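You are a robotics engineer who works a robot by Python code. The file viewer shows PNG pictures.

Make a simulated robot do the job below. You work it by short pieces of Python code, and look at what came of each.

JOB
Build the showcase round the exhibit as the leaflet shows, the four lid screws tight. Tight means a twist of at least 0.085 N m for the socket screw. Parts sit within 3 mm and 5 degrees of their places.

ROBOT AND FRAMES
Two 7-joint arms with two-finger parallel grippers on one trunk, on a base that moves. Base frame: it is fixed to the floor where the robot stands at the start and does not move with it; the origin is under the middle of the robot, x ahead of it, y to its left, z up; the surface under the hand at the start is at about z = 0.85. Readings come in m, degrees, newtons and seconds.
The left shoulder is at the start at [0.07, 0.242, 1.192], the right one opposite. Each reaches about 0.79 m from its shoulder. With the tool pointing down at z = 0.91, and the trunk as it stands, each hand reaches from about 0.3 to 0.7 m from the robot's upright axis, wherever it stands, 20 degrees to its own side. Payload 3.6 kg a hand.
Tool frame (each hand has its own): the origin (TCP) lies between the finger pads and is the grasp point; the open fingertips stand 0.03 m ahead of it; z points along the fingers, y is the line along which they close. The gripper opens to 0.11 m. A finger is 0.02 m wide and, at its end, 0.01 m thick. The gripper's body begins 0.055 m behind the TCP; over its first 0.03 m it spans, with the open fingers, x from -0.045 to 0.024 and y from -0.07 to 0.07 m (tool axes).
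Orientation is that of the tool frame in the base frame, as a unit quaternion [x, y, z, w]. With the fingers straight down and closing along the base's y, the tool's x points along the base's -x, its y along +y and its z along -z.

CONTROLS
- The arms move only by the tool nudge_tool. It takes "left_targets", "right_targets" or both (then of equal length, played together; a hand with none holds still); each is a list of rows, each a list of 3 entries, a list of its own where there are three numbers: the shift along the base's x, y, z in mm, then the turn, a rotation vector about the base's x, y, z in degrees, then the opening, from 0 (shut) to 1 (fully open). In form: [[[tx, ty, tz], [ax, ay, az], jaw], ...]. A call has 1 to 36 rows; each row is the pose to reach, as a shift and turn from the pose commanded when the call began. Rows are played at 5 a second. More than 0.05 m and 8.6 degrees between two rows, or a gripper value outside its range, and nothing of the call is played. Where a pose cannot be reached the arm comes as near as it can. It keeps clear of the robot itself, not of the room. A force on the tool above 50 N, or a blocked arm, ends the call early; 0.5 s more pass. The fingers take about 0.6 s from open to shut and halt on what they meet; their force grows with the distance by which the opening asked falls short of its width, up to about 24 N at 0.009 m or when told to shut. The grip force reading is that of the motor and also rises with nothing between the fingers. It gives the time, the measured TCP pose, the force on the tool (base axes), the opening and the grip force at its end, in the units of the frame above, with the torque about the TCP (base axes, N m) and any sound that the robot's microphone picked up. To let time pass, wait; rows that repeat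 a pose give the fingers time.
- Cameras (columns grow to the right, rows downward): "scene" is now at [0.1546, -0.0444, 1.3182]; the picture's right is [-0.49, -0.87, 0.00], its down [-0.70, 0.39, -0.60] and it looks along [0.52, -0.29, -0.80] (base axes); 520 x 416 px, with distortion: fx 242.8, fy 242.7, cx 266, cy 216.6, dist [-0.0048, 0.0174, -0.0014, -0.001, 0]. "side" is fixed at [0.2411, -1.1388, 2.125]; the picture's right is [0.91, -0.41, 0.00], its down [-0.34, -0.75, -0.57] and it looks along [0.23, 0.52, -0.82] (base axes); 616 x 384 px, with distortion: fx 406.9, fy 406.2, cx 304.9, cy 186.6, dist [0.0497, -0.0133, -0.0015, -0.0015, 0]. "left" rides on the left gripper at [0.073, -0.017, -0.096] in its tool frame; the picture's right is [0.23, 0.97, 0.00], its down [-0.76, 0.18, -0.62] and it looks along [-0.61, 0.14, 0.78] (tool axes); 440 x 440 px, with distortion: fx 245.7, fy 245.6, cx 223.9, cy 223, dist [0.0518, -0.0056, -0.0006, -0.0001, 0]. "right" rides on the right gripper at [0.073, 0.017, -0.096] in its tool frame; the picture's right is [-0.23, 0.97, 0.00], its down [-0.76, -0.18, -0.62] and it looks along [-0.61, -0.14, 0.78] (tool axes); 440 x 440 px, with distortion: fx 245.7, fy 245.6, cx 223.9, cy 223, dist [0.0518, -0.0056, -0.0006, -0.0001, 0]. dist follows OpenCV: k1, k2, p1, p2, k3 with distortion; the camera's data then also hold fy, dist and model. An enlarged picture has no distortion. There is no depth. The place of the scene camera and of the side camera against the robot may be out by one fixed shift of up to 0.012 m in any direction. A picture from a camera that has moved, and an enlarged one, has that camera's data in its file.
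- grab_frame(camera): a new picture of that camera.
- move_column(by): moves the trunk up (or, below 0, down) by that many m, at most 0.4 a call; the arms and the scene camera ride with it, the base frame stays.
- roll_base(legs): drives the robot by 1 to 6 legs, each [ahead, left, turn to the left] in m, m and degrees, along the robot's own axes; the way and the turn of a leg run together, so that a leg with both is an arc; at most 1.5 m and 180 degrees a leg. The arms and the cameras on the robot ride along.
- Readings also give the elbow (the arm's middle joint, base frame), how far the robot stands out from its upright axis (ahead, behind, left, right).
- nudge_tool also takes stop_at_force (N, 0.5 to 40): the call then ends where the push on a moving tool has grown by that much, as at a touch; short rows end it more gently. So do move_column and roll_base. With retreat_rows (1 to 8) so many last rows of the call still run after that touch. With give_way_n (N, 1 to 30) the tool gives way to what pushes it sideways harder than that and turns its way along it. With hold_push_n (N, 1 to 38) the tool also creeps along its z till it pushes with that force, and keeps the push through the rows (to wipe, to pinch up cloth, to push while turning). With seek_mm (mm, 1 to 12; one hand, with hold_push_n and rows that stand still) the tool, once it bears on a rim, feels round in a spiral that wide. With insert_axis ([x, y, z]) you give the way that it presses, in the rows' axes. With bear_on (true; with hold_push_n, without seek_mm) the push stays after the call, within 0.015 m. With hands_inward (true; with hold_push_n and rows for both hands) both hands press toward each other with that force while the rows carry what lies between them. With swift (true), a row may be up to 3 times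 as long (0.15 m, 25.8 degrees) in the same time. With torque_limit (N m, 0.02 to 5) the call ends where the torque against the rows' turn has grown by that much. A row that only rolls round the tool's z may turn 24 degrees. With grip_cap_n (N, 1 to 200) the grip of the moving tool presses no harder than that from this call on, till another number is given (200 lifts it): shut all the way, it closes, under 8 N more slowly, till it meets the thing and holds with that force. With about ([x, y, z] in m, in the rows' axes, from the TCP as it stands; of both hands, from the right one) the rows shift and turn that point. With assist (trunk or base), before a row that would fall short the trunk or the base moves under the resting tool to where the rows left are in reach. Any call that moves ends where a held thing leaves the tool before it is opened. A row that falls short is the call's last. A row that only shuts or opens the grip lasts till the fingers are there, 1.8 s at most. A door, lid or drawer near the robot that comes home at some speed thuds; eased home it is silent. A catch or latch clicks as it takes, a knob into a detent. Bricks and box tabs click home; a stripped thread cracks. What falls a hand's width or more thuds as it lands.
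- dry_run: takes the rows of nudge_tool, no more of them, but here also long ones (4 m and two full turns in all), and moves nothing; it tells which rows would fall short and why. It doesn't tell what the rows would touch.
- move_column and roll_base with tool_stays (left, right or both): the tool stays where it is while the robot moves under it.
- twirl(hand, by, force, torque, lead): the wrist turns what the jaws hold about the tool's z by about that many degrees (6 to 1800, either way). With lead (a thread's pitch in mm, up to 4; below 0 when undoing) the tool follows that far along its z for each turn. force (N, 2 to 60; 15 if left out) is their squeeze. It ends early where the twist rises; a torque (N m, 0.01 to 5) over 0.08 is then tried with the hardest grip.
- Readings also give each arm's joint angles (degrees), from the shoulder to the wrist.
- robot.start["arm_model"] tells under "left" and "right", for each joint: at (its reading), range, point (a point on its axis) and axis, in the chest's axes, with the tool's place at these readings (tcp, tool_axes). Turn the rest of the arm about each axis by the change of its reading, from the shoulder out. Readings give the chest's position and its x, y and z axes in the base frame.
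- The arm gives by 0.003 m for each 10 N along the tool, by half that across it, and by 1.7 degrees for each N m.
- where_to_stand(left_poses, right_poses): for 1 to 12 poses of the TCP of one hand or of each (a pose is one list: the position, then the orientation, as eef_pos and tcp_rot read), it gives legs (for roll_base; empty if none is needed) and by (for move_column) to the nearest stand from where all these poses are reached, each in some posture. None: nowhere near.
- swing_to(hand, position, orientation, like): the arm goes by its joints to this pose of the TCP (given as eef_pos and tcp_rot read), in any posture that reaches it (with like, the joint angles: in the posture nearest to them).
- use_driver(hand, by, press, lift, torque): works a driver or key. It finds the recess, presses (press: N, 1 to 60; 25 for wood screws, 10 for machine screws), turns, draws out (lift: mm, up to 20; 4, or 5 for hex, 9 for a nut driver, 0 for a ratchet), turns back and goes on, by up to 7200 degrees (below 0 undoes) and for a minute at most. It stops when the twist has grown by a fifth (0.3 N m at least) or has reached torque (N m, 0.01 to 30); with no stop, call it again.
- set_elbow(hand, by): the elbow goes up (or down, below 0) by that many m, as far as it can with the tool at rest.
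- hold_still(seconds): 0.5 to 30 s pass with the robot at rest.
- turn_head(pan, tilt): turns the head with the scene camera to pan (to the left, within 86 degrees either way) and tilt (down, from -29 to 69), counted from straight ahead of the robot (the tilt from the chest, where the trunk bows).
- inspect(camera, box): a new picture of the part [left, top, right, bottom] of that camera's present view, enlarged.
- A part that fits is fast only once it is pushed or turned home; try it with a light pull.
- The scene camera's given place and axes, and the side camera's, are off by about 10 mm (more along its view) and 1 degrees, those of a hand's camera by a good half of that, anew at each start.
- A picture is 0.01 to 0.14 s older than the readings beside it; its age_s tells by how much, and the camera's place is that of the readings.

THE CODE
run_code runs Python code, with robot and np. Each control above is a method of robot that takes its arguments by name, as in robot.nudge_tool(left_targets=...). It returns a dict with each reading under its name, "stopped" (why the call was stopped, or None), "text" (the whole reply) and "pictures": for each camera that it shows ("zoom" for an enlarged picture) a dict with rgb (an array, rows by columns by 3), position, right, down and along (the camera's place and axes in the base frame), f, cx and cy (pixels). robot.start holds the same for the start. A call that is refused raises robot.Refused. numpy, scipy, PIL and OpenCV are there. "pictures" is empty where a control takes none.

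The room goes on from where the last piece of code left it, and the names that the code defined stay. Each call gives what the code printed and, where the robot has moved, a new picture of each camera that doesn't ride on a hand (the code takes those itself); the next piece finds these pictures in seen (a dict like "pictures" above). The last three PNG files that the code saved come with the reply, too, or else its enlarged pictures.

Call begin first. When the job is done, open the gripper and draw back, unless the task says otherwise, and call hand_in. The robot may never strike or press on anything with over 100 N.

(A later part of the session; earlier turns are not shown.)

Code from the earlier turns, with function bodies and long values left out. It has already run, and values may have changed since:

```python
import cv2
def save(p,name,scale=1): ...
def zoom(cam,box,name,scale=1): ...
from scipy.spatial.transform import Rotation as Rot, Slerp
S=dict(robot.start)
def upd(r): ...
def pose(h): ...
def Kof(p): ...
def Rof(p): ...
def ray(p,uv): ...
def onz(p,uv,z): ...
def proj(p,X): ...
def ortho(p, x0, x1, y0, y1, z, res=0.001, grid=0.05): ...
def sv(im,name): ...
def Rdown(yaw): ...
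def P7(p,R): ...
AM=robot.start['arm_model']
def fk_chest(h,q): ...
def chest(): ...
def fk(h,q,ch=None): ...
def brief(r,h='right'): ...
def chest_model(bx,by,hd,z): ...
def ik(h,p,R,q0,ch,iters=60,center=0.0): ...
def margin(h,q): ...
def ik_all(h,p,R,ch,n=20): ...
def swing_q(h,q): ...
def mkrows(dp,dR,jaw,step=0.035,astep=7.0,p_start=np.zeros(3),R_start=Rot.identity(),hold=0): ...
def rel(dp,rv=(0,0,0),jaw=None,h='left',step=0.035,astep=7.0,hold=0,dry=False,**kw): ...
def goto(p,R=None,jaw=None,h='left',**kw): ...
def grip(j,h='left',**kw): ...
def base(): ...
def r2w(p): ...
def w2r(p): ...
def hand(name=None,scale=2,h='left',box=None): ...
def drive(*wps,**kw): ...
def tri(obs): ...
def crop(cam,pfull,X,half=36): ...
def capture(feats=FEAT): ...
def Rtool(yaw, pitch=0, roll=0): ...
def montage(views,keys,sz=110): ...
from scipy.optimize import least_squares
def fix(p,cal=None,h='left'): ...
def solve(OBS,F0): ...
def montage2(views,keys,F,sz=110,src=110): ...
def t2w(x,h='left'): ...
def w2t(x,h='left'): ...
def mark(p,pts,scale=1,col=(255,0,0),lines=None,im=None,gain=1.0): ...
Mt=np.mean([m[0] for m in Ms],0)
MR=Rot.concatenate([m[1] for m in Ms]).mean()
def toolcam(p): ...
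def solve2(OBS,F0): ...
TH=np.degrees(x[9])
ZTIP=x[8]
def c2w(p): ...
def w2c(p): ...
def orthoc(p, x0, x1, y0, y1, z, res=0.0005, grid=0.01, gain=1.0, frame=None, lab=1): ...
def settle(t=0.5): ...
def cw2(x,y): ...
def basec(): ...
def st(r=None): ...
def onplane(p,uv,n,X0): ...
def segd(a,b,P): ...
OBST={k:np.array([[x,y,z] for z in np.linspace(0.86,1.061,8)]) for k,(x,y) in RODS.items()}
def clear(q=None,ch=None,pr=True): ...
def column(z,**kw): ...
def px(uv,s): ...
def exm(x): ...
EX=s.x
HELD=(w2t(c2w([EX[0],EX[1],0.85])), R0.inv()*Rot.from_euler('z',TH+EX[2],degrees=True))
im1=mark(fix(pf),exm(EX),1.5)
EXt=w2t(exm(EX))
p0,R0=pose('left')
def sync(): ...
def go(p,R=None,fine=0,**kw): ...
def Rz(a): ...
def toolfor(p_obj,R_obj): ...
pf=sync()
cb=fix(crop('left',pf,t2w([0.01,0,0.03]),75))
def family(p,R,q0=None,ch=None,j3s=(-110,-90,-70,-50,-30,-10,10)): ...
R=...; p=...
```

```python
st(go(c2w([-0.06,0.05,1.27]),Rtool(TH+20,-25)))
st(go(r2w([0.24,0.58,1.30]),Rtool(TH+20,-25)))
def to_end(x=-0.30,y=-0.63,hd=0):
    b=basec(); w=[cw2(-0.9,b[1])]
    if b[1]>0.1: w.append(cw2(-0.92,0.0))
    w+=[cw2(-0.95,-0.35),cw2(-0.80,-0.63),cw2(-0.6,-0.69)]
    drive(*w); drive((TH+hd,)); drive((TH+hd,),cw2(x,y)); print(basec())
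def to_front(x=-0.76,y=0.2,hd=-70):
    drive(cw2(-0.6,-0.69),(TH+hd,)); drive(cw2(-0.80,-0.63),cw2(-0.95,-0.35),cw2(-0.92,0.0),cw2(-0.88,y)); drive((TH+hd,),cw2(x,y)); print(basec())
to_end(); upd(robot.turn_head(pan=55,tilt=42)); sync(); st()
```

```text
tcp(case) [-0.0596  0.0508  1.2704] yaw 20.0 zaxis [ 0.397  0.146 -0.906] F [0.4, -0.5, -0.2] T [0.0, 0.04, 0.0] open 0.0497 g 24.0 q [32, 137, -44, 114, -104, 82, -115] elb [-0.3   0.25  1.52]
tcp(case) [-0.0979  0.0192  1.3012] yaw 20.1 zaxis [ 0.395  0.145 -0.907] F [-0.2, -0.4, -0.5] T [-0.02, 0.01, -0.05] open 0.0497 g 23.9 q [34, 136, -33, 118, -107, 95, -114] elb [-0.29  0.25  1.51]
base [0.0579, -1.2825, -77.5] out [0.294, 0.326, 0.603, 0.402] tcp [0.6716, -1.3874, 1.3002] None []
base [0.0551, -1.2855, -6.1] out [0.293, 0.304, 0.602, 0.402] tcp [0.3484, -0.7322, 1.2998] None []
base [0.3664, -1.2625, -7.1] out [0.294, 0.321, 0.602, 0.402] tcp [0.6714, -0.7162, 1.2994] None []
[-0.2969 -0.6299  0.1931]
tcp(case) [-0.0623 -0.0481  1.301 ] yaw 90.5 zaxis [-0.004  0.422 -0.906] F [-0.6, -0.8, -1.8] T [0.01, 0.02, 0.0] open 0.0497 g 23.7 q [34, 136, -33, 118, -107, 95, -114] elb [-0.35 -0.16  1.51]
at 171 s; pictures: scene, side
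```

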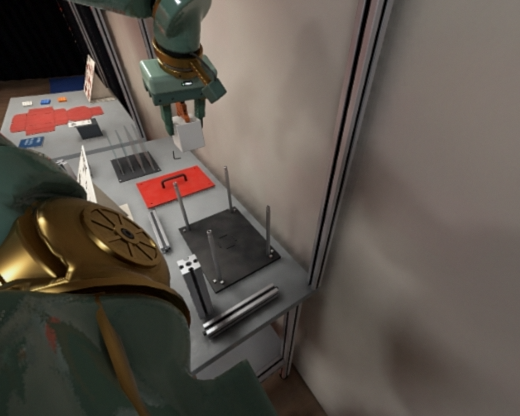

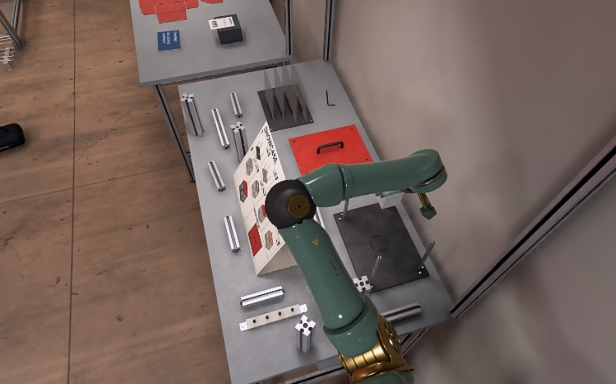

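```python
OBST['P3']=np.array([[-0.158+a,-0.18+b,z] for z in np.linspace(0.86,1.05,6) for a in(-.02,.02) for b in (-.02,.02)])
OBST['P4']=np.array([[-0.35+a,-0.245+b,z] for z in np.linspace(0.86,1.05,6) for a in(-.02,.02) for b in (-.02,.02)])
ZP=0.858
p,R=toolfor(c2w([0,0,1.11]),Rz(TH+90)); st(go(p,R)); clear()
p,R=toolfor(c2w([0,0,ZP]),Rz(TH+90)); print(goto(p,R,dry=True)['text'])
for z in (1.0,0.93):
    p,R=toolfor(c2w([0,0,z]),Rz(TH+90)); st(go(p,R,stop_at_force=8,fine=int(z<0.95))); clear()
pf=sync(); 
ridge=[c2w(Rz(a).apply(np.array([[0.026,-0.015,ZP],[0.026,0.015,ZP],[0.03,0.015,ZP],[0.03,-0.015,ZP],[0.026,-0.015,ZP]]))) for a in (0,90,180,270)]
cb=fix(hand(box=[130,0,330,200])); sv(mark(cb,t2w(EXt),2,lines=ridge,gain=1.5),'a.png')
```

```text
tcp(case) [-0.001  -0.007   1.1697] yaw 89.8 zaxis [ 0.005  0.421 -0.907] F [0.4, 0.0, -0.2] T [-0.03, 0.0, -0.02] open 0.0497 g 23.9 q [21, 116, -36, 109, -121, 85, -102] elb [-0.27 -0.1   1.44]
   clearance ['upper:P4 0.243', 'fore:wall 0.123', 'wrist:wall 0.126']
every row is in reach
tcp(case) [-0.0016 -0.0047  1.0601] yaw 89.8 zaxis [ 0.003  0.422 -0.907] F [-0.2, -0.7, -1.7] T [-0.03, -0.05, 0.0] open 0.0497 g 24.4 q [16, 105, -42, 106, -132, 76, -91] elb [-0.25 -0.08  1.38]
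   clearance ['upper:leaflet 0.236', 'fore:wall 0.123', 'wrist:NR 0.105']
tcp(case) [-0.0007 -0.005   0.9905] yaw 89.9 zaxis [ 0.008  0.428 -0.904] F [0.4, 1.1, -1.3] T [0.0, -0.02, 0.03] open 0.0497 g 24.5 q [11, 95, -43, 102, -141, 74, -86] elb [-0.24 -0.07  1.33]
   clearance ['upper:leaflet 0.186', 'fore:NR 0.089', 'wrist:NR 0.069']
at 182 s; pictures: scene, side, a.png
```

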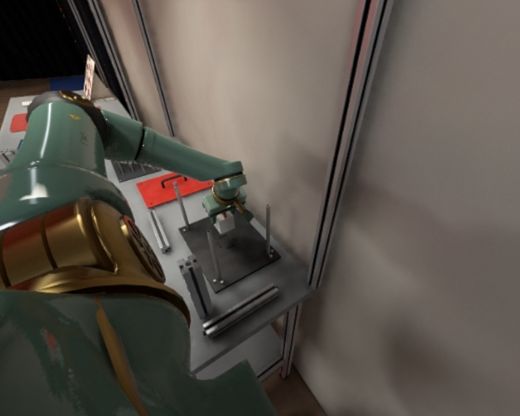

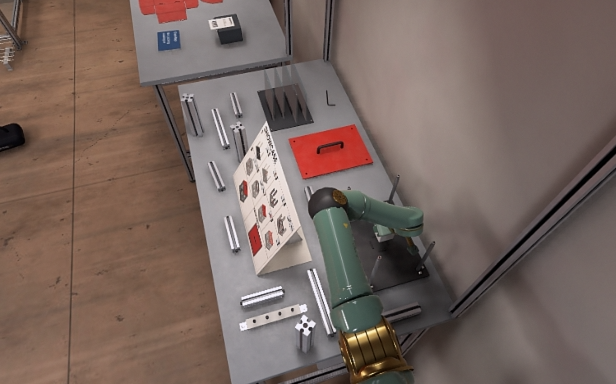

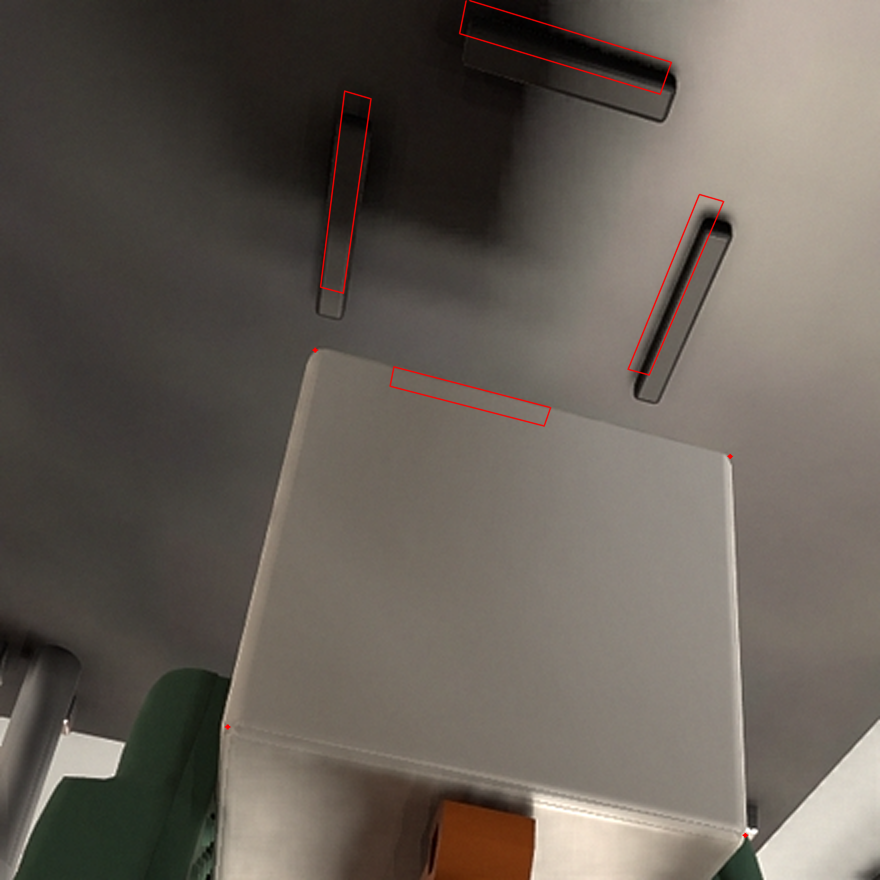

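```python
uv=px([(316,317),(343,321),(634,400),(659,405),(710,232),(733,238),(461,66),(665,124),(677,90)],2)
def rm(x):
    dx,dy,z,a,b=x
    return c2w(np.array([[b,.015,z],[a,.015,z],[-a,.015,z],[-b,.015,z],[-a,-.015,z],[-b,-.015,z],[.015,-a,z],[-.015,-a,z],[-.015,-b,z]])+[dx,dy,0])
s=least_squares(lambda x:(proj(cb,rm(x))-uv).ravel(),[0,0,0.862,0.026,0.03],x_scale=0.001); print(s.x,s.fun.round(1))
for z in (0.861,0.863,0.864,0.865):
    s=least_squares(lambda x:(proj(cb,rm([x[0],x[1],z,x[2],x[3]]))-uv).ravel(),[0,0,0.026,0.03],x_scale=0.001); print(z,s.x,s.cost)
ZP=0.86
p,R=toolfor(c2w([0,0,ZP+0.012]),Rz(TH+90)); st(go(p,R,stop_at_force=5,fine=2)); clear()
ridge=[c2w(Rz(a).apply(np.array([[0.026,-0.015,0.863],[0.026,0.015,0.863],[0.03,0.015,0.863],[0.03,-0.015,0.863],[0.026,-0.015,0.863]]))) for a in (0,90,180,270)]
cb=fix(hand(box=[150,30,330,210])); im=mark(cb,t2w(EXt),1.6,lines=ridge,gain=1.5)
ps=robot.grab_frame(camera='scene')['pictures']['scene']; cs=crop('scene',ps,c2w([0,0,0.88]),25)
sv(im,'a.png'); save(cs,'b.png',1.3)
```

```text
[-0.0015  0.0025  0.8623  0.0269  0.0313] [ 0.  -0.5 -1.   0.8  0.4  0.  -0.5  0.6 -1.5 -0.8  0.2  0.1  1.6 -0.6  0.1  0.4  0.3  0.2]
0.861 [-0.0017  0.0032  0.0271  0.0315] 4.917156032121565
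0.863 [-0.0015  0.0021  0.0268  0.0312] 4.5646251489677585
0.864 [-0.0013  0.0015  0.0266  0.031 ] 5.3032946770564795
0.865 [-0.0012  0.0009  0.0265  0.0308] 6.679299762343631
tcp(case) [-0.0006 -0.0038  0.9315] yaw 89.8 zaxis [ 0.007  0.428 -0.904] F [-0.5, 0.7, -1.4] T [-0.01, 0.0, 0.0] open 0.0497 g 24.1 q [10, 86, -44, 94, -147, 72, -85] elb [-0.23 -0.08  1.28]
   clearance ['upper:leaflet 0.143', 'fore:NR 0.045', 'wrist:NR 0.054']
at 187 s; pictures: scene, side, a.png, b.png
```

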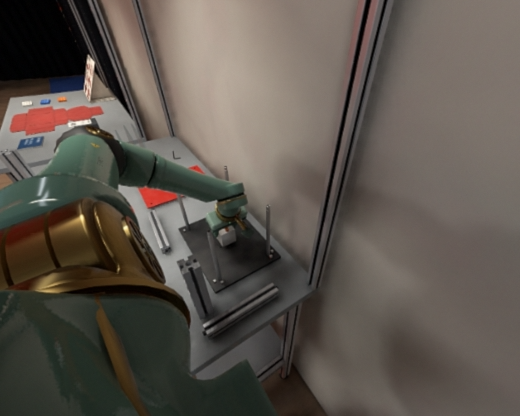

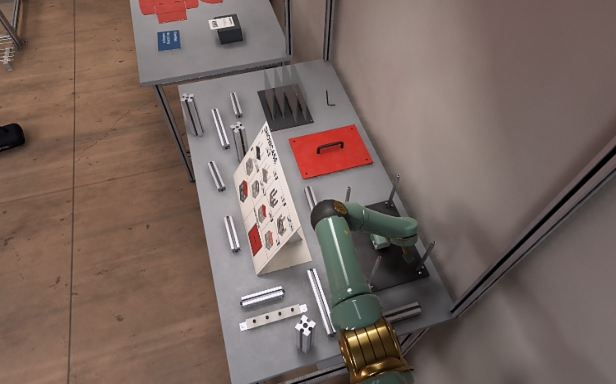

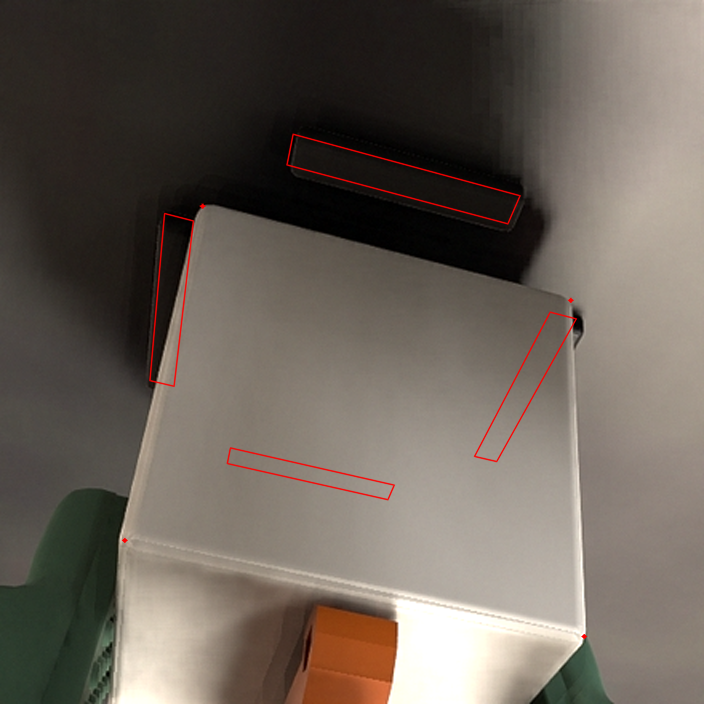

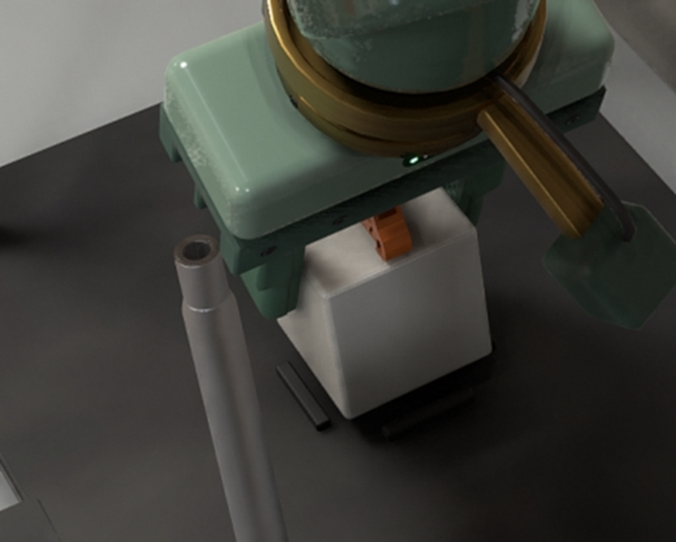

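```python
def cvec(v): return Rz(TH).apply(v)
r=rel(cvec([-0.0005,0.001,-0.004]),hold=1); 
r=rel([0,0,-0.012],step=0.001,stop_at_force=3); sync(); st(r); print('block bottom',w2c(t2w(HELD[0])))
settle(); print(S['left_mean force'])
cb=fix(hand(box=[150,30,330,210])); im=mark(cb,t2w(EXt),1.6,lines=ridge,gain=1.5); sv(im,'a.png')
ps=robot.grab_frame(camera='scene')['pictures']['scene']; cs=crop('scene',ps,c2w([0,0,0.88]),25); sv(mark(cs,[],1.3,gain=1.6),'b.png')
```

```text
tcp(case) [-0.001  -0.0014  0.9256] yaw 89.9 zaxis [ 0.006  0.428 -0.904] F [0.1, -0.2, -0.8] T [-0.02, 0.02, 0.0] open 0.0497 g 24.3 q [10, 85, -44, 93, -148, 71, -86] elb [-0.23 -0.08  1.27]
   >> stopped in row 6 (left hand): the force on the tool changed by as much as was asked; the commanded pose now lies on the row's line, as far along as the tool got ["stopped in row 6 (left hand): the force on the tool changed by as much as was asked; the commanded pose now lies on the row's line, as far along as the tool got"]
block bottom [-0.0007  0.0036  0.8658]
[-0.06, 0.05, -0.93]
at 190 s; pictures: scene, side, a.png, b.png
```

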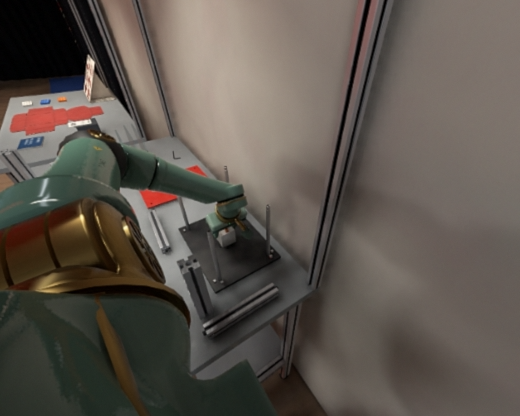

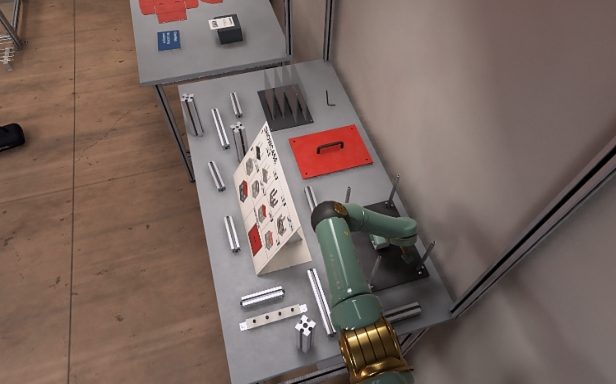

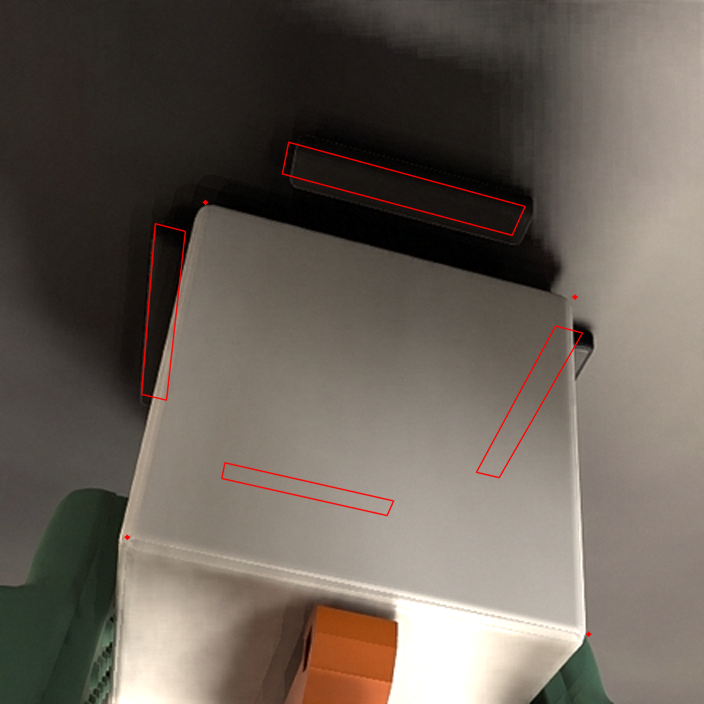

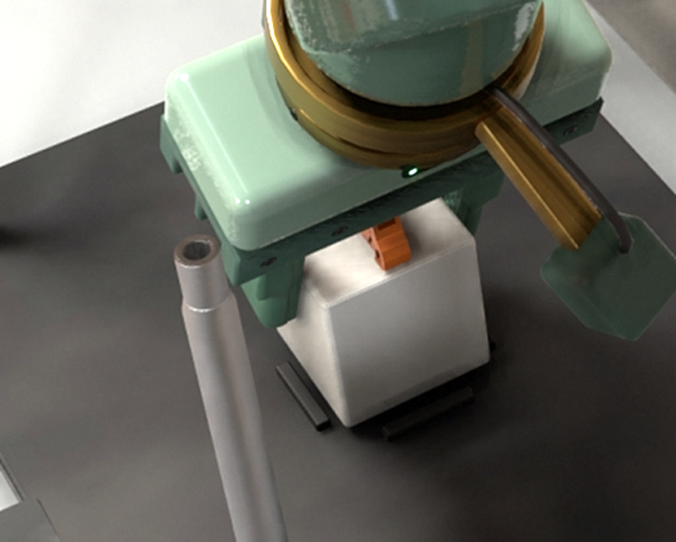

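```python
def st(r=None):
    p,R=pose('left')
    z=Rz(-TH).apply(R.apply([0,0,1])); y=R.apply([0,1,0])
    yaw=(np.degrees(np.arctan2(y[1],y[0]))-90-TH)%360
    print('tcp',w2c(p),'yaw %.1f'%yaw,'z',z.round(3),'F',Rz(-TH).apply(S['left_wrist_force']).round(1),'T',Rz(-TH).apply(S['left_torque']).round(2),'open',S['left_opening'],'g',S['left_grasp_force'],'q',np.round(S['left_joint angles']).astype(int).tolist())
    if r is not None:
        known=('clock','left_','right_','trunk travel','robot x','stands out','chest ','head pan','left joints allow','right joints allow')
        ex=[l[:260] for l in r['text'].split('\n') if not l.startswith(known)]
        if ex: print('   >>',ex)
rel(cvec([0,-0.0022,0.002]),hold=1); sync(); print('block bottom',w2c(t2w(HELD[0])))
r=rel([0,0,-0.012],step=0.001,stop_at_force=3); sync(); st(r); print('block bottom',w2c(t2w(HELD[0])))
settle(); print(S['left_mean force']); sync()
cb=fix(hand(box=[150,30,330,210])); im=mark(cb,t2w(EXt),1.6,lines=ridge,gain=1.5); sv(im,'a.png')
ps=robot.grab_frame(camera='scene')['pictures']['scene']; cs=crop('scene',ps,c2w([0,0,0.88]),25); sv(mark(cs,[],1.3,gain=1.6),'b.png')
```

```text
block bottom [-0.0002  0.002   0.8667]
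tcp [ 0.0019 -0.0038  0.924 ] yaw 89.8 z [ 0.007  0.428 -0.904] F [-0.3 -0.  -1.5] T [-0.02 -0.02  0.02] open 0.0497 g 24.6 q [10, 84, -44, 93, -148, 72, -85]
   >> ["stopped in row 4 (left hand): the force on the tool changed by as much as was asked; the commanded pose now lies on the row's line, as far along as the tool got"]
block bottom [0.0022 0.0011 0.8641]
[-0.27, -0.28, -1.59]
at 192 s; pictures: scene, side, a.png, b.png
```

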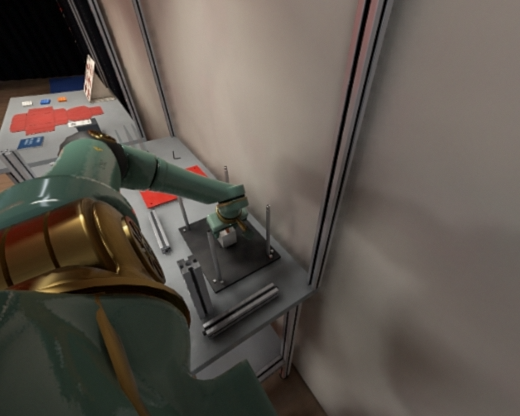

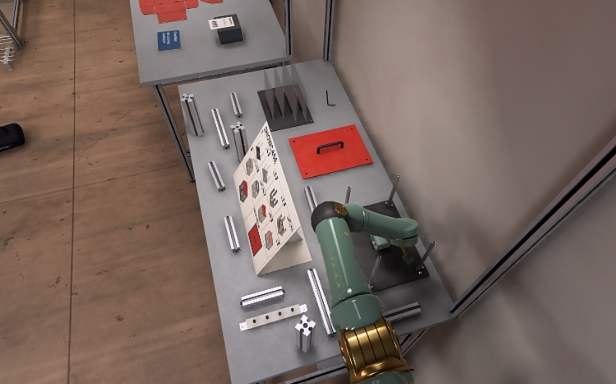

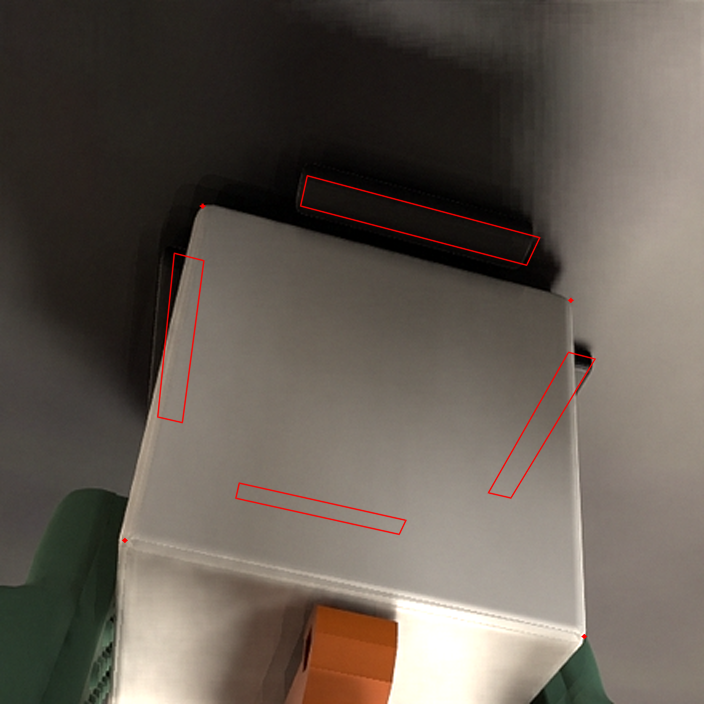

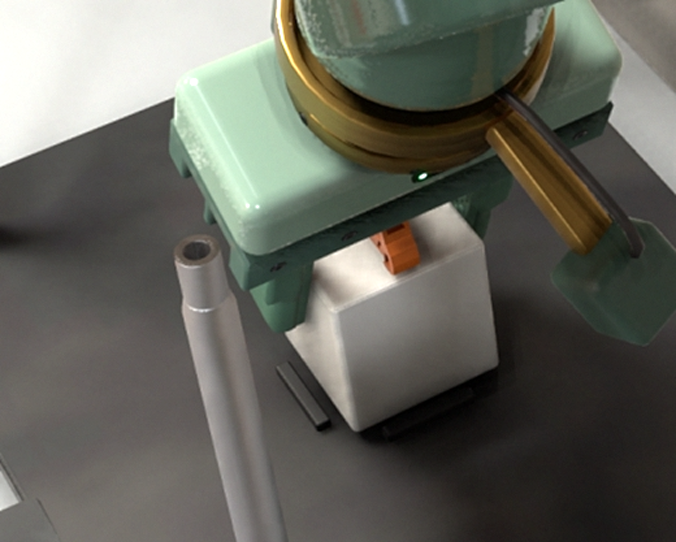

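```python
def mf(): return Rz(-TH).apply(S.get('left_mean force',S['left_wrist_force']))
rel(cvec([-0.002,0,0.002]),hold=3); sync(); print(w2c(t2w(HELD[0])),mf().round(2))
for i in range(9):
    rel([0,0,-0.001],hold=4); sync(); f=mf(); print(w2c(t2w(HELD[0])),f.round(2),Rz(-TH).apply(S['left_torque']).round(2))
    if f[2]>2: break
cb=fix(hand(box=[150,30,330,210])); im=mark(cb,t2w(EXt),1.6,lines=ridge,gain=1.5); sv(im,'a.png')
ps=robot.grab_frame(camera='scene')['pictures']['scene']; cs=crop('scene',ps,c2w([0,0,0.88]),25); sv(mark(cs,[],1.3,gain=1.6),'b.png')
```

```text
[-0.0008  0.0017  0.8667] [-0.01  0.08 -1.3 ]
[-0.0012  0.0004  0.8667] [-0.04 -0.14 -1.24] [ 0.01  0.01 -0.04]
[-0.0013  0.0011  0.8651] [-0.2   0.13 -1.39] [-0.05  0.    0.02]
[-0.0007  0.0006  0.8641] [-0.02 -0.27 -0.9 ] [-0.01  0.01 -0.02]
[-0.001   0.0017  0.8631] [ 0.96  0.2  -1.26] [ 0.02 -0.06  0.03]
[-0.0019  0.0017  0.862 ] [ 0.35 -0.36 -1.12] [-0.01 -0.   -0.01]
[-0.0019  0.0019  0.8616] [ 2.23  0.55 -0.2 ] [-0.03 -0.13  0.04]
[-0.0012  0.001   0.8621] [2.   1.62 3.16] [-0.03 -0.   -0.03]
at 201 s; pictures: scene, side, a.png, b.png
```

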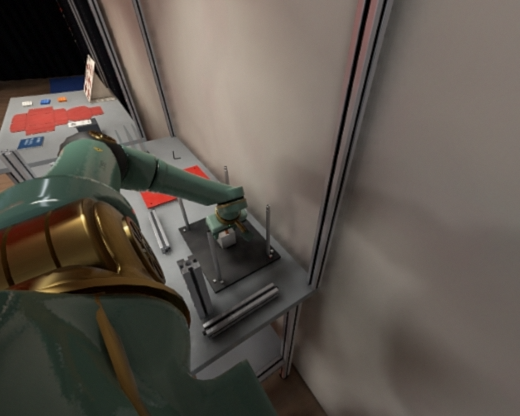

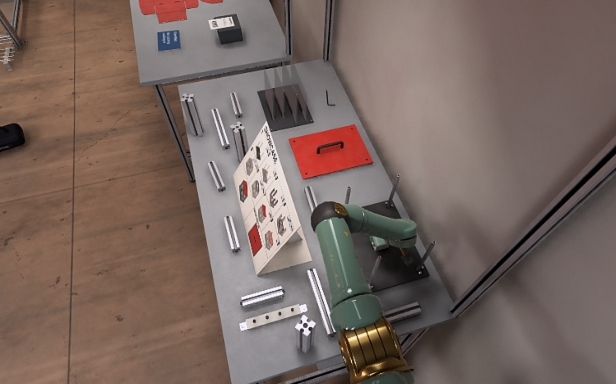

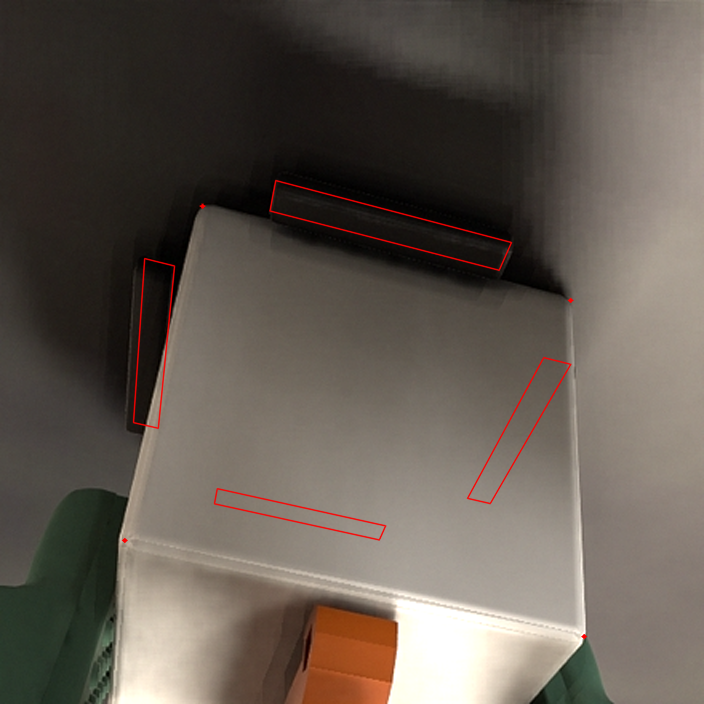

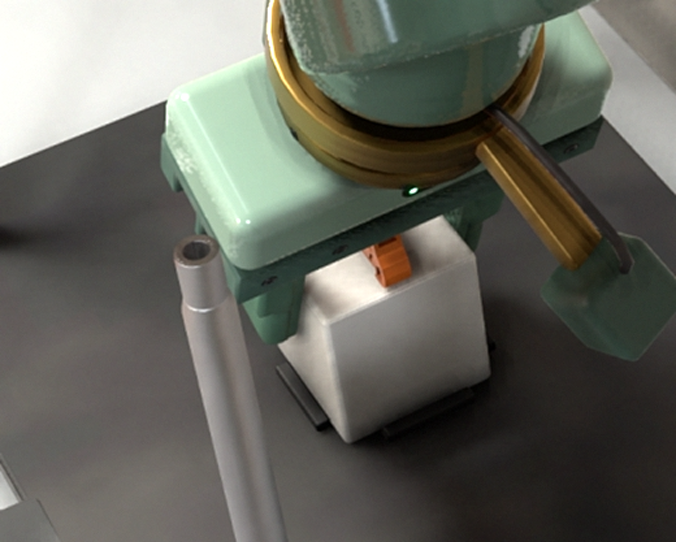

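```python
rel(cvec([0.0013,0.0,0.0012]),hold=3); print(mf().round(2))
rel([0,0,-0.0006],hold=3); print(mf().round(2))
st(grip(0.7)); 
st(rel([0,0,0.08],step=0.02)); st(go(c2w([0,0.04,1.15]),Rtool(TH+90,10),hold=2))
pf=sync(); cb=fix(crop('left',pf,c2w([0,0,0.89]),45)); EX=[0,0,0,0.05,0.054]
sv(mark(cb,exm(EX)+[0,0,0.01],1.6,lines=ridge,gain=1.3),'a.png')
```

```text
[0.74 0.37 1.31]
[-0.57 -0.1   0.82]
tcp [ 0.0002 -0.0038  0.9193] yaw 90.0 z [ 0.001  0.423 -0.906] F [-0.5 -0.8  0.1] T [-0.02 -0.01  0.  ] open 0.0766 g 0.1 q [10, 84, -44, 92, -148, 71, -86]
tcp [-0.0014 -0.0054  1.0013] yaw 89.8 z [ 0.005  0.425 -0.905] F [0.4 0.8 0.7] T [-0.    0.01  0.  ] open 0.0766 g 0.0 q [11, 96, -42, 102, -140, 74, -86]
tcp [0.0012 0.0429 1.1481] yaw 90.0 z [ 0.    -0.171 -0.985] F [-0.2 -0.2  0.6] T [-0.    0.03  0.04] open 0.0766 g 0.1 q [12, 102, -25, 68, -96, 102, -150]
at 206 s; pictures: scene, side, a.png
```

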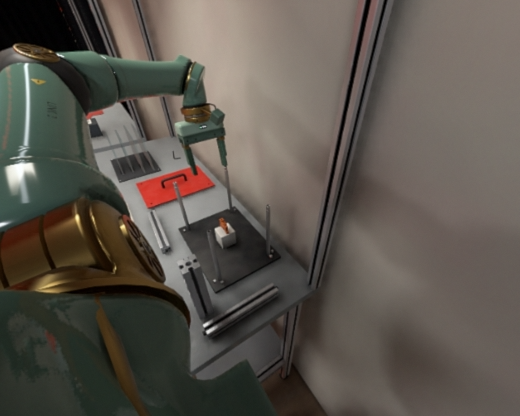

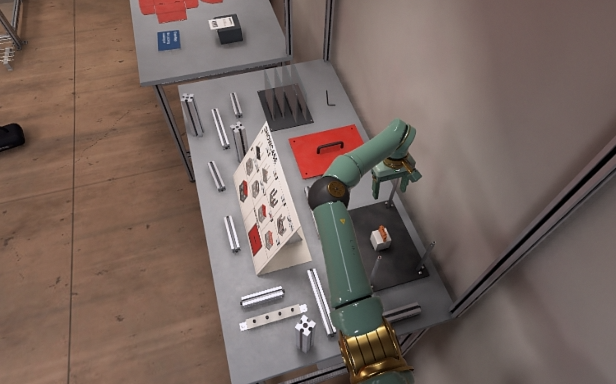

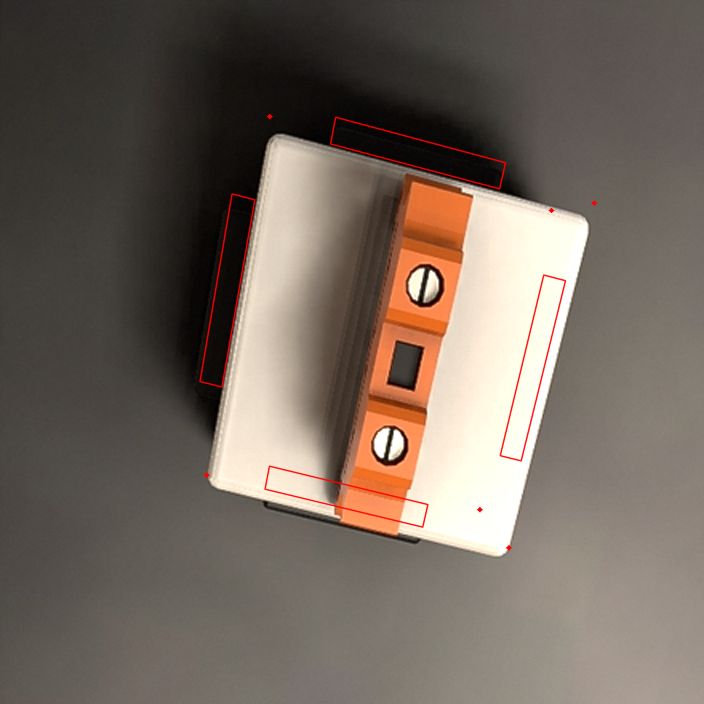

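```python
from scipy.ndimage import map_coordinates, gaussian_filter
def seg(a,b,n=8):
    a=np.array(a,float); b=np.array(b,float); t=np.linspace(0,1,n)[:,None]; P=a+(b-a)*t; d=(b-a)/np.linalg.norm(b-a)
    return np.stack([P,P+d*1e-4],1)
def circ(c,r,n=24):
    t=np.linspace(0,2*np.pi,n,endpoint=False); f=lambda t:np.c_[np.cos(t),np.sin(t),0*t]*r+c
    return np.stack([f(t),f(t+0.01)],1)
def rapid(pics,model,x0,sd,ranges=(14,8,4,3),blur=1.2,pr=True):
    # pics: list of pictures; model(x)->(N,2,3) points+tangents (or list per picture)
    if isinstance(pics,dict): pics=[pics]
    ims=[gaussian_filter(np.asarray(p['rgb'],float)**0.7*5,(blur,blur,0)) for p in pics]
    x0=np.array(x0,float); sd=np.array(sd,float); x=x0.copy()
    def M(x):
        m=model(x); return m if isinstance(m,list) else [m]*len(pics)
    for rg in ranges:
        data=[]
        for p,im,m in zip(pics,ims,M(x)):
            u=proj(p,m[:,0]); t=proj(p,m[:,1])-u; t/=np.linalg.norm(t,axis=1,keepdims=True); n=np.c_[-t[:,1],t[:,0]]
            s=np.arange(-rg,rg+0.01,0.5); prof=0
            for a in (-2,-1,0,1,2):
                Q=u[:,None]+a*t[:,None]+s[None,:,None]*n[:,None]
                prof=prof+np.stack([map_coordinates(im[...,c],[Q[...,1],Q[...,0]],order=1,mode='nearest') for c in range(3)],-1)/5
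            g=np.linalg.norm(np.gradient(prof,axis=1),axis=2); gw=g*np.exp(-0.5*(s/(rg*0.8))**2)
            k=gw.argmax(1); mag=g[np.arange(len(k)),k]; H,W=im.shape[:2]
            w=np.clip(mag/2.0,0,1)*((u[:,0]>2)&(u[:,0]<W-3)&(u[:,1]>2)&(u[:,1]<H-3))*((k>0)&(k<len(s)-1))
            data.append((p,u+n*s[k][:,None],n,w))
        def f(x): return np.r_[np.concatenate([w*((proj(p,m[:,0])-e)*n).sum(1) for (p,e,n,w),m in zip(data,M(x))]),(x-x0)/sd]
        sol=least_squares(f,x,x_scale=sd,loss='cauchy',f_scale=max(1.0,rg/4)); x=sol.x
    r=f(x)[:-len(x)]; w=np.concatenate([d[3] for d in data])
    if pr: print('  fit',x,'inliers %d/%d'%(((np.abs(r)<1.5)&(w>0.3)).sum(),len(r)))
    return x
def show(p,m,scale=1.5,gain=1.2,im=None,col=(255,0,0)):
    if im is None: im=cv2.resize(np.clip(np.asarray(p['rgb'])*gain,0,255).astype(np.uint8),None,fx=scale,fy=scale,interpolation=cv2.INTER_CUBIC)
    for u in (proj(p,m[:,0])+0.5)*scale-0.5:
        if np.abs(u).max()<5000: cv2.circle(im,(int(round(u[0]*16)),int(round(u[1]*16))),20,col,-1,cv2.LINE_AA,4)
    return im
def place(L,x,y,z,a): # local points -> world, given in the case frame
    return c2w(Rz(a).apply(L.reshape(-1,3))+[x,y,z]).reshape(L.shape)
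_q=np.concatenate([seg([.02,.006,0],[.02,.018,0],5),seg([.02,-.006,0],[.02,-.018,0],5)])
POSTTOP=np.concatenate([Rz(a).apply(_q.reshape(-1,3)).reshape(-1,2,3) for a in (0,90,180,270)]+[circ([0,0,0],0.0067,16)])
def post_model(x): return place(POSTTOP,x[0],x[1],x[3],x[2])
st(go(c2w([-0.02,-0.03,1.22]),Rtool(TH+90,0)))
drive(cw2(-0.45,-0.70))
st(go(c2w([-0.158,-0.165,1.13]),Rtool(TH+90,0),jaw=0.7,hold=3))
pf=sync(); c=fix(crop('left',pf,c2w([-0.158,-0.18,1.05]),55))
x=rapid(c,post_model,[-0.158,-0.18,-1,1.05],[0.005,0.005,5,0.002],ranges=(20,12,6,3)); sv(show(c,post_model(x)),'a.png')
```

```text
tcp [-0.0213 -0.0313  1.2205] yaw 90.0 z [ 0.006  0.001 -1.   ] F [-0.7  0.7  0.7] T [-0.04 -0.02 -0.03] open 0.0766 g 0.2 q [28, 120, -37, 98, -92, 93, -128]
base [0.2043, -1.3079, -7.5] out [0.335, 0.315, 0.655, 0.402] tcp [0.5521, -0.753, 1.2214] None []
tcp [-0.1547 -0.1614  1.1296] yaw 89.9 z [ 0.001  0.005 -1.   ] F [-0.2 -0.   0. ] T [ 0.   -0.01  0.  ] open 0.0766 g 0.0 q [25, 111, -39, 111, -100, 82, -106]
  fit [-0.1575 -0.1794 -2.097   1.0475] inliers 45/56
at 212 s; pictures: scene, side, a.png
```

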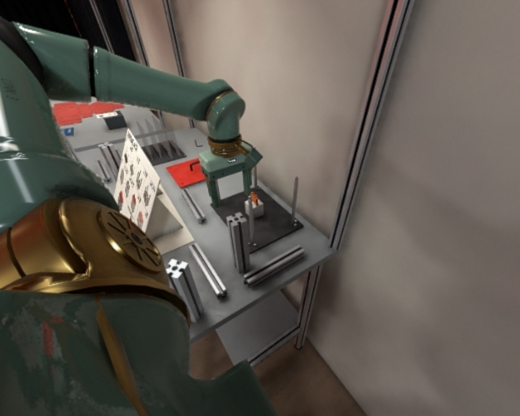

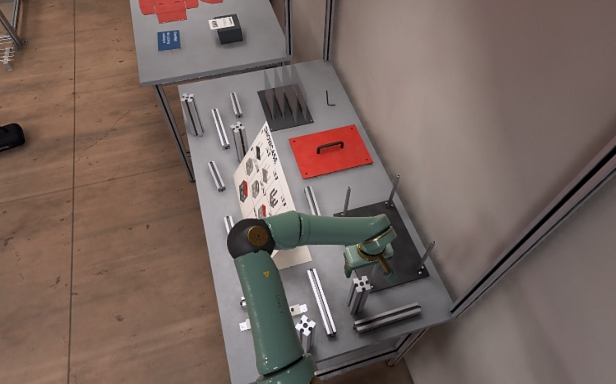

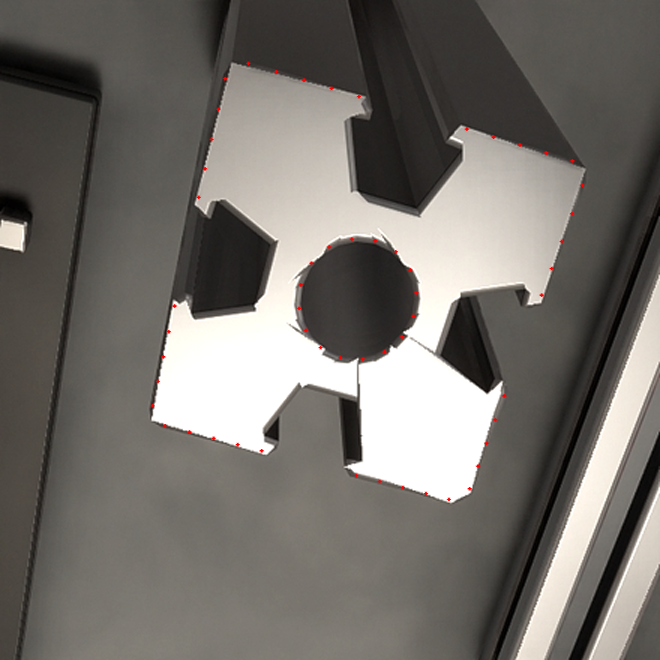

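```python
def rest():
    settle(); return sync()
def approach_post(x,yaw,z=1.037):
    R=Rtool(TH+yaw+x[2]); p=c2w([x[0],x[1],1.10])
    go(p,R,hold=2); pf=rest(); c=fix(crop('left',pf,c2w([x[0],x[1],1.05]),65))
    x2=rapid(c,post_model,[x[0],x[1],x[2],1.0485],[0.004,0.004,3,0.001],ranges=(14,8,4,3)); im=show(c,post_model(x2),1.2)
    if np.hypot(*(x2-x)[:2])>0.003: sv(im,'a.png'); raise Exception('post moved?')
    r=goto(c2w([x2[0],x2[1],z]),Rtool(TH+yaw+x2[2]),step=0.02,hold=2,stop_at_force=6); pf=rest(); st(r)
    sv(np.hstack([im,show(fix(pf),post_model(x2),1.2)]),'a.png'); return x2
xp=approach_post(x,90)
```

```text
fit [-0.1587 -0.1804 -1.9677  1.0478] inliers 53/56
tcp [-0.1599 -0.1797  1.0363] yaw 88.0 z [-0.006 -0.004 -1.   ] F [-0.4 -0.5 -0.1] T [ 0.03  0.03 -0.01] open 0.0766 g 0.2 q [21, 102, -46, 111, -108, 71, -98]
at 217 s; pictures: scene, side, a.png
```

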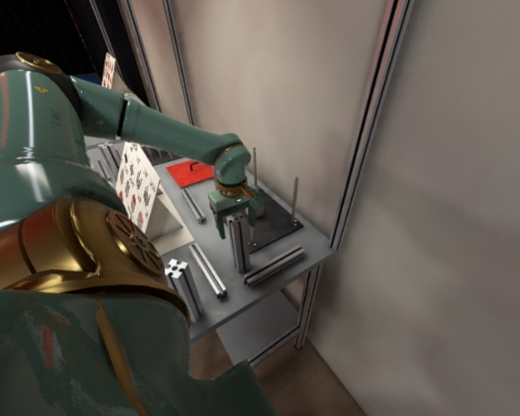

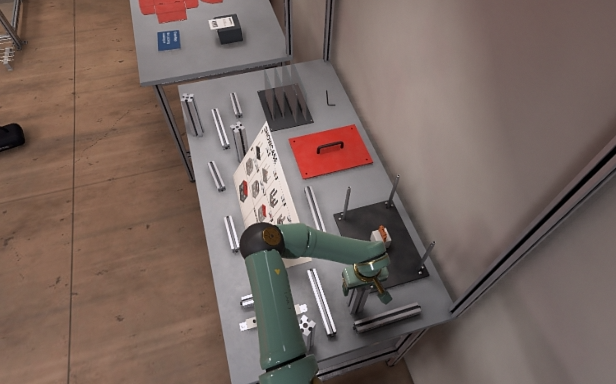

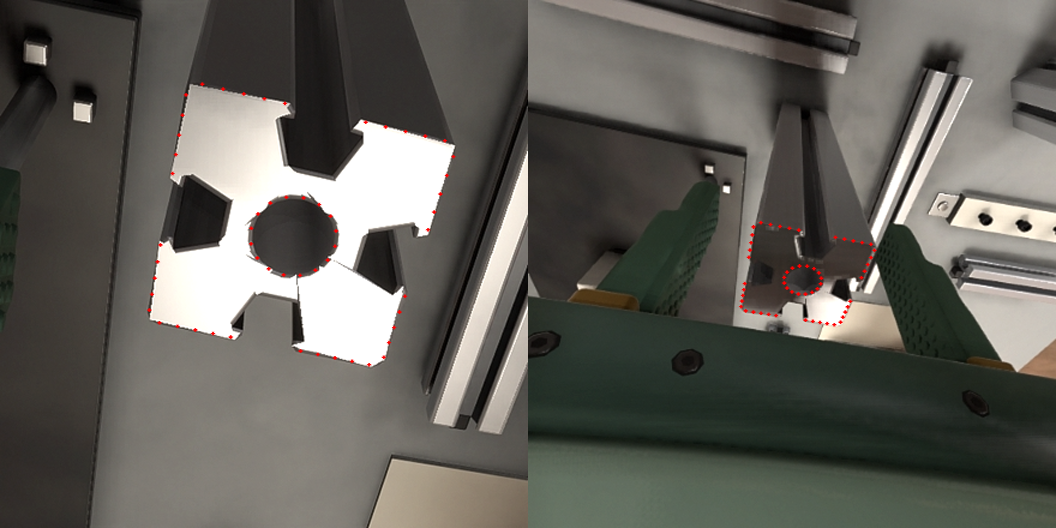

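```python
FLIP=Rot.from_euler('x',180,degrees=True)
def inhand(L,x,R0=FLIP): # x: origin in tool frame (3), small rotation in degrees about tool axes (3)
    R=Rot.from_rotvec(np.radians(x[3:6]))*R0
    return (R.apply(L.reshape(-1,3))+x[:3]).reshape(L.shape)
def tcrop(X,half,cam='left'):
    pf=robot.grab_frame(camera=cam)['pictures'][cam]
    u,v=proj(fix(toolcam(pf)),np.array(X,float)); u=np.clip(u,half,440-half); v=np.clip(v,half,440-half)
    return fix(toolcam(robot.inspect(camera=cam,box=[int(u-half),int(v-half),int(u+half),int(v+half)])['pictures']['zoom']))
PLOW=np.concatenate([seg([.02,s*.02,-0.11],[.02,s*.02,-0.195],10) for s in (1,-1)]+[seg([.02,s*.007,-0.2],[.02,s*.018,-0.2],6) for s in (1,-1)])
PUP=np.concatenate([POSTTOP]+[seg([.02,s*.02,-0.005],[.02,s*.02,-0.05],6) for s in (1,-1)])
def fit_post_inhand(z0=-0.013):
    c1=tcrop([0.005,0,0.0],70); c2=tcrop([0.02,0,0.16],37)
    x=rapid([c1,c2],lambda x:[inhand(PUP,x),inhand(PLOW,x)],[0,0,z0,0,0,0],[0.003,0.001,0.002,0.5,1.5,0.7],ranges=(16,10,5,3))
    sv(np.hstack([show(c1,inhand(PUP,x),1.3,1.4),show(c2,inhand(PLOW,x),1.3,1.4)]),'a.png')
    R=Rot.from_rotvec(np.radians(x[3:]))*FLIP
    return (x[:3]+R.apply([0,0,-0.2]),R)
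st(grip(0.0)); st(rel([0,0,0.02],step=0.005)); st(rel([0,0,0.21],step=0.03,hold=3)); print(mf()); rest()
HELD=fit_post_inhand(); print(HELD[0])
```

```text
tcp [-0.1587 -0.1807  1.0363] yaw 88.0 z [ 0.  0. -1.] F [-0.6  0.4  0.9] T [ 0.05 -0.16  0.04] open 0.0399 g 23.8 q [21, 102, -46, 112, -108, 71, -97]
tcp [-0.1583 -0.1799  1.0562] yaw 88.0 z [-0.007 -0.005 -1.   ] F [-0.4 -0.1 -2.2] T [-0.01  0.01 -0.02] open 0.0399 g 23.9 q [22, 105, -44, 113, -106, 73, -99]
tcp [-0.1575 -0.1804  1.2662] yaw 88.0 z [-0.008 -0.003 -1.   ] F [ 0.5 -0.1 -3. ] T [ 0.04 -0.   -0.02] open 0.0399 g 24.2 q [25, 122, -22, 108, -93, 102, -120]
[-0.3917 -0.0905 -2.    ]
  fit [-0.0001 -0.0004 -0.0117 -0.0734  0.0175  0.1797] inliers 75/100
[-0.0001 -0.0001  0.1883]
at 221 s; pictures: scene, side, a.png
```

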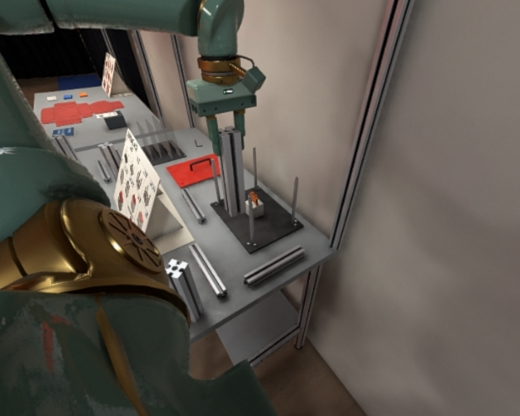

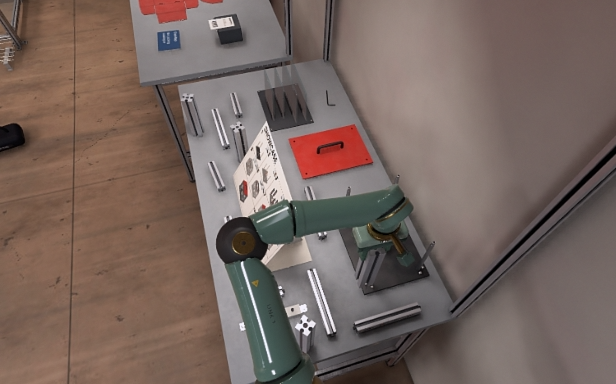

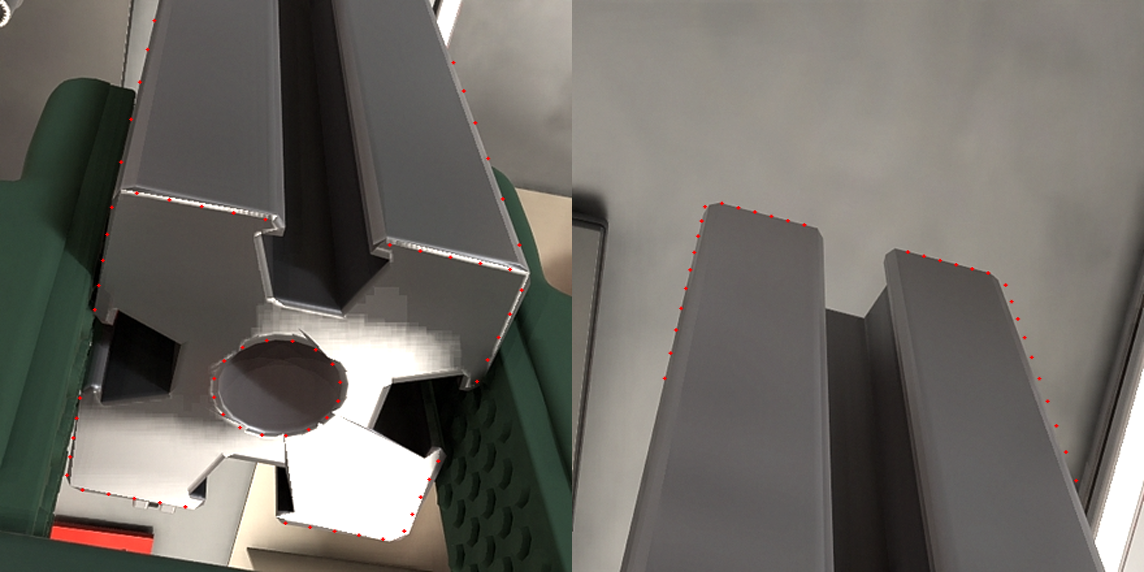

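```python
PLOW=np.concatenate([seg([.0196,s*.0196,-0.11],[.0196,s*.0196,-0.195],10) for s in (1,-1)]+[seg([.02,s*.007,-0.2],[.02,s*.018,-0.2],6) for s in (1,-1)])
PUP=np.concatenate([POSTTOP]+[seg([.0196,s*.0196,-0.005],[.0196,s*.0196,-0.05],6) for s in (1,-1)])
HELD=fit_post_inhand(); print(HELD[0])
OBST.pop('P3',None)
st(go(r2w([0.15,0.58,1.29]),Rdown(base()[2]+95)))
drive(cw2(-0.25,-0.65),(TH-8,),cw2(-0.165,-0.605)); print(basec())
def obj_yaw(tool_yaw): return Rz(TH+tool_yaw+180)
p,R=toolfor(c2w([0.085,0.125+0.032,1.075]),obj_yaw(90)); print(goto(p,R,dry=True)['text'])
st(go(p,R,hold=3)); clear(); pf=rest()
c=fix(crop('left',pf,c2w([0.085,0.125,ZTIP]),36))
def tipm(x): return np.concatenate([circ(c2w([x[0],x[1],ZTIP]),0.0048,24),circ(c2w([x[0],x[1],ZTIP]),0.0033,16)])
sv(show(c,tipm([0.085,0.125]),1.6,1.4),'a.png')
sv(orthoc(c,0.073,0.097,0.113,0.137,ZTIP,0.00004,0.002,1.4),'b.png')
```

```text
fit [-0.     -0.0005 -0.0118 -0.0075  0.0022 -0.1432] inliers 80/100
[-0.     -0.0005  0.1882]
tcp [-0.2998 -0.1165  1.2899] yaw 94.5 z [ 0.007  0.002 -1.   ] F [-0.8 -0.2 -3.2] T [0.01 0.04 0.01] open 0.0399 g 23.9 q [52, 139, -51, 110, -93, 106, -138]
base [0.4982, -1.2547, -15.0] out [0.25, 0.304, 0.638, 0.403] tcp [0.7941, -0.7364, 1.291] None []
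[-0.1672 -0.6055 -7.7069]
left hand would fall short: row 1 (row 1: joint 7 at its end (1 is at the shoulder); short by 0.011 m and 1.0 degrees; another posture of the arm reaches the last pose; with assist the robot looks for a place from which the rows are in reach)
tcp [0.0856 0.1434 1.2632] yaw 89.9 z [-0.     0.005 -1.   ] F [-0.9  0.2 -1.8] T [0.01 0.05 0.01] open 0.0399 g 24.1 q [30, 117, -49, 53, -95, 110, -172]
   >> ['left hand out of reach, approached as far as the arm can: row 7 (row 7: joint 7 at its end (1 is at the shoulder); short by 0.014 m and 0.0 degrees)']
   clearance ['upper:framepost 0.146', 'fore:wall 0.036', 'wrist:wall 0.039']
at 229 s; pictures: scene, side, a.png, b.png
```

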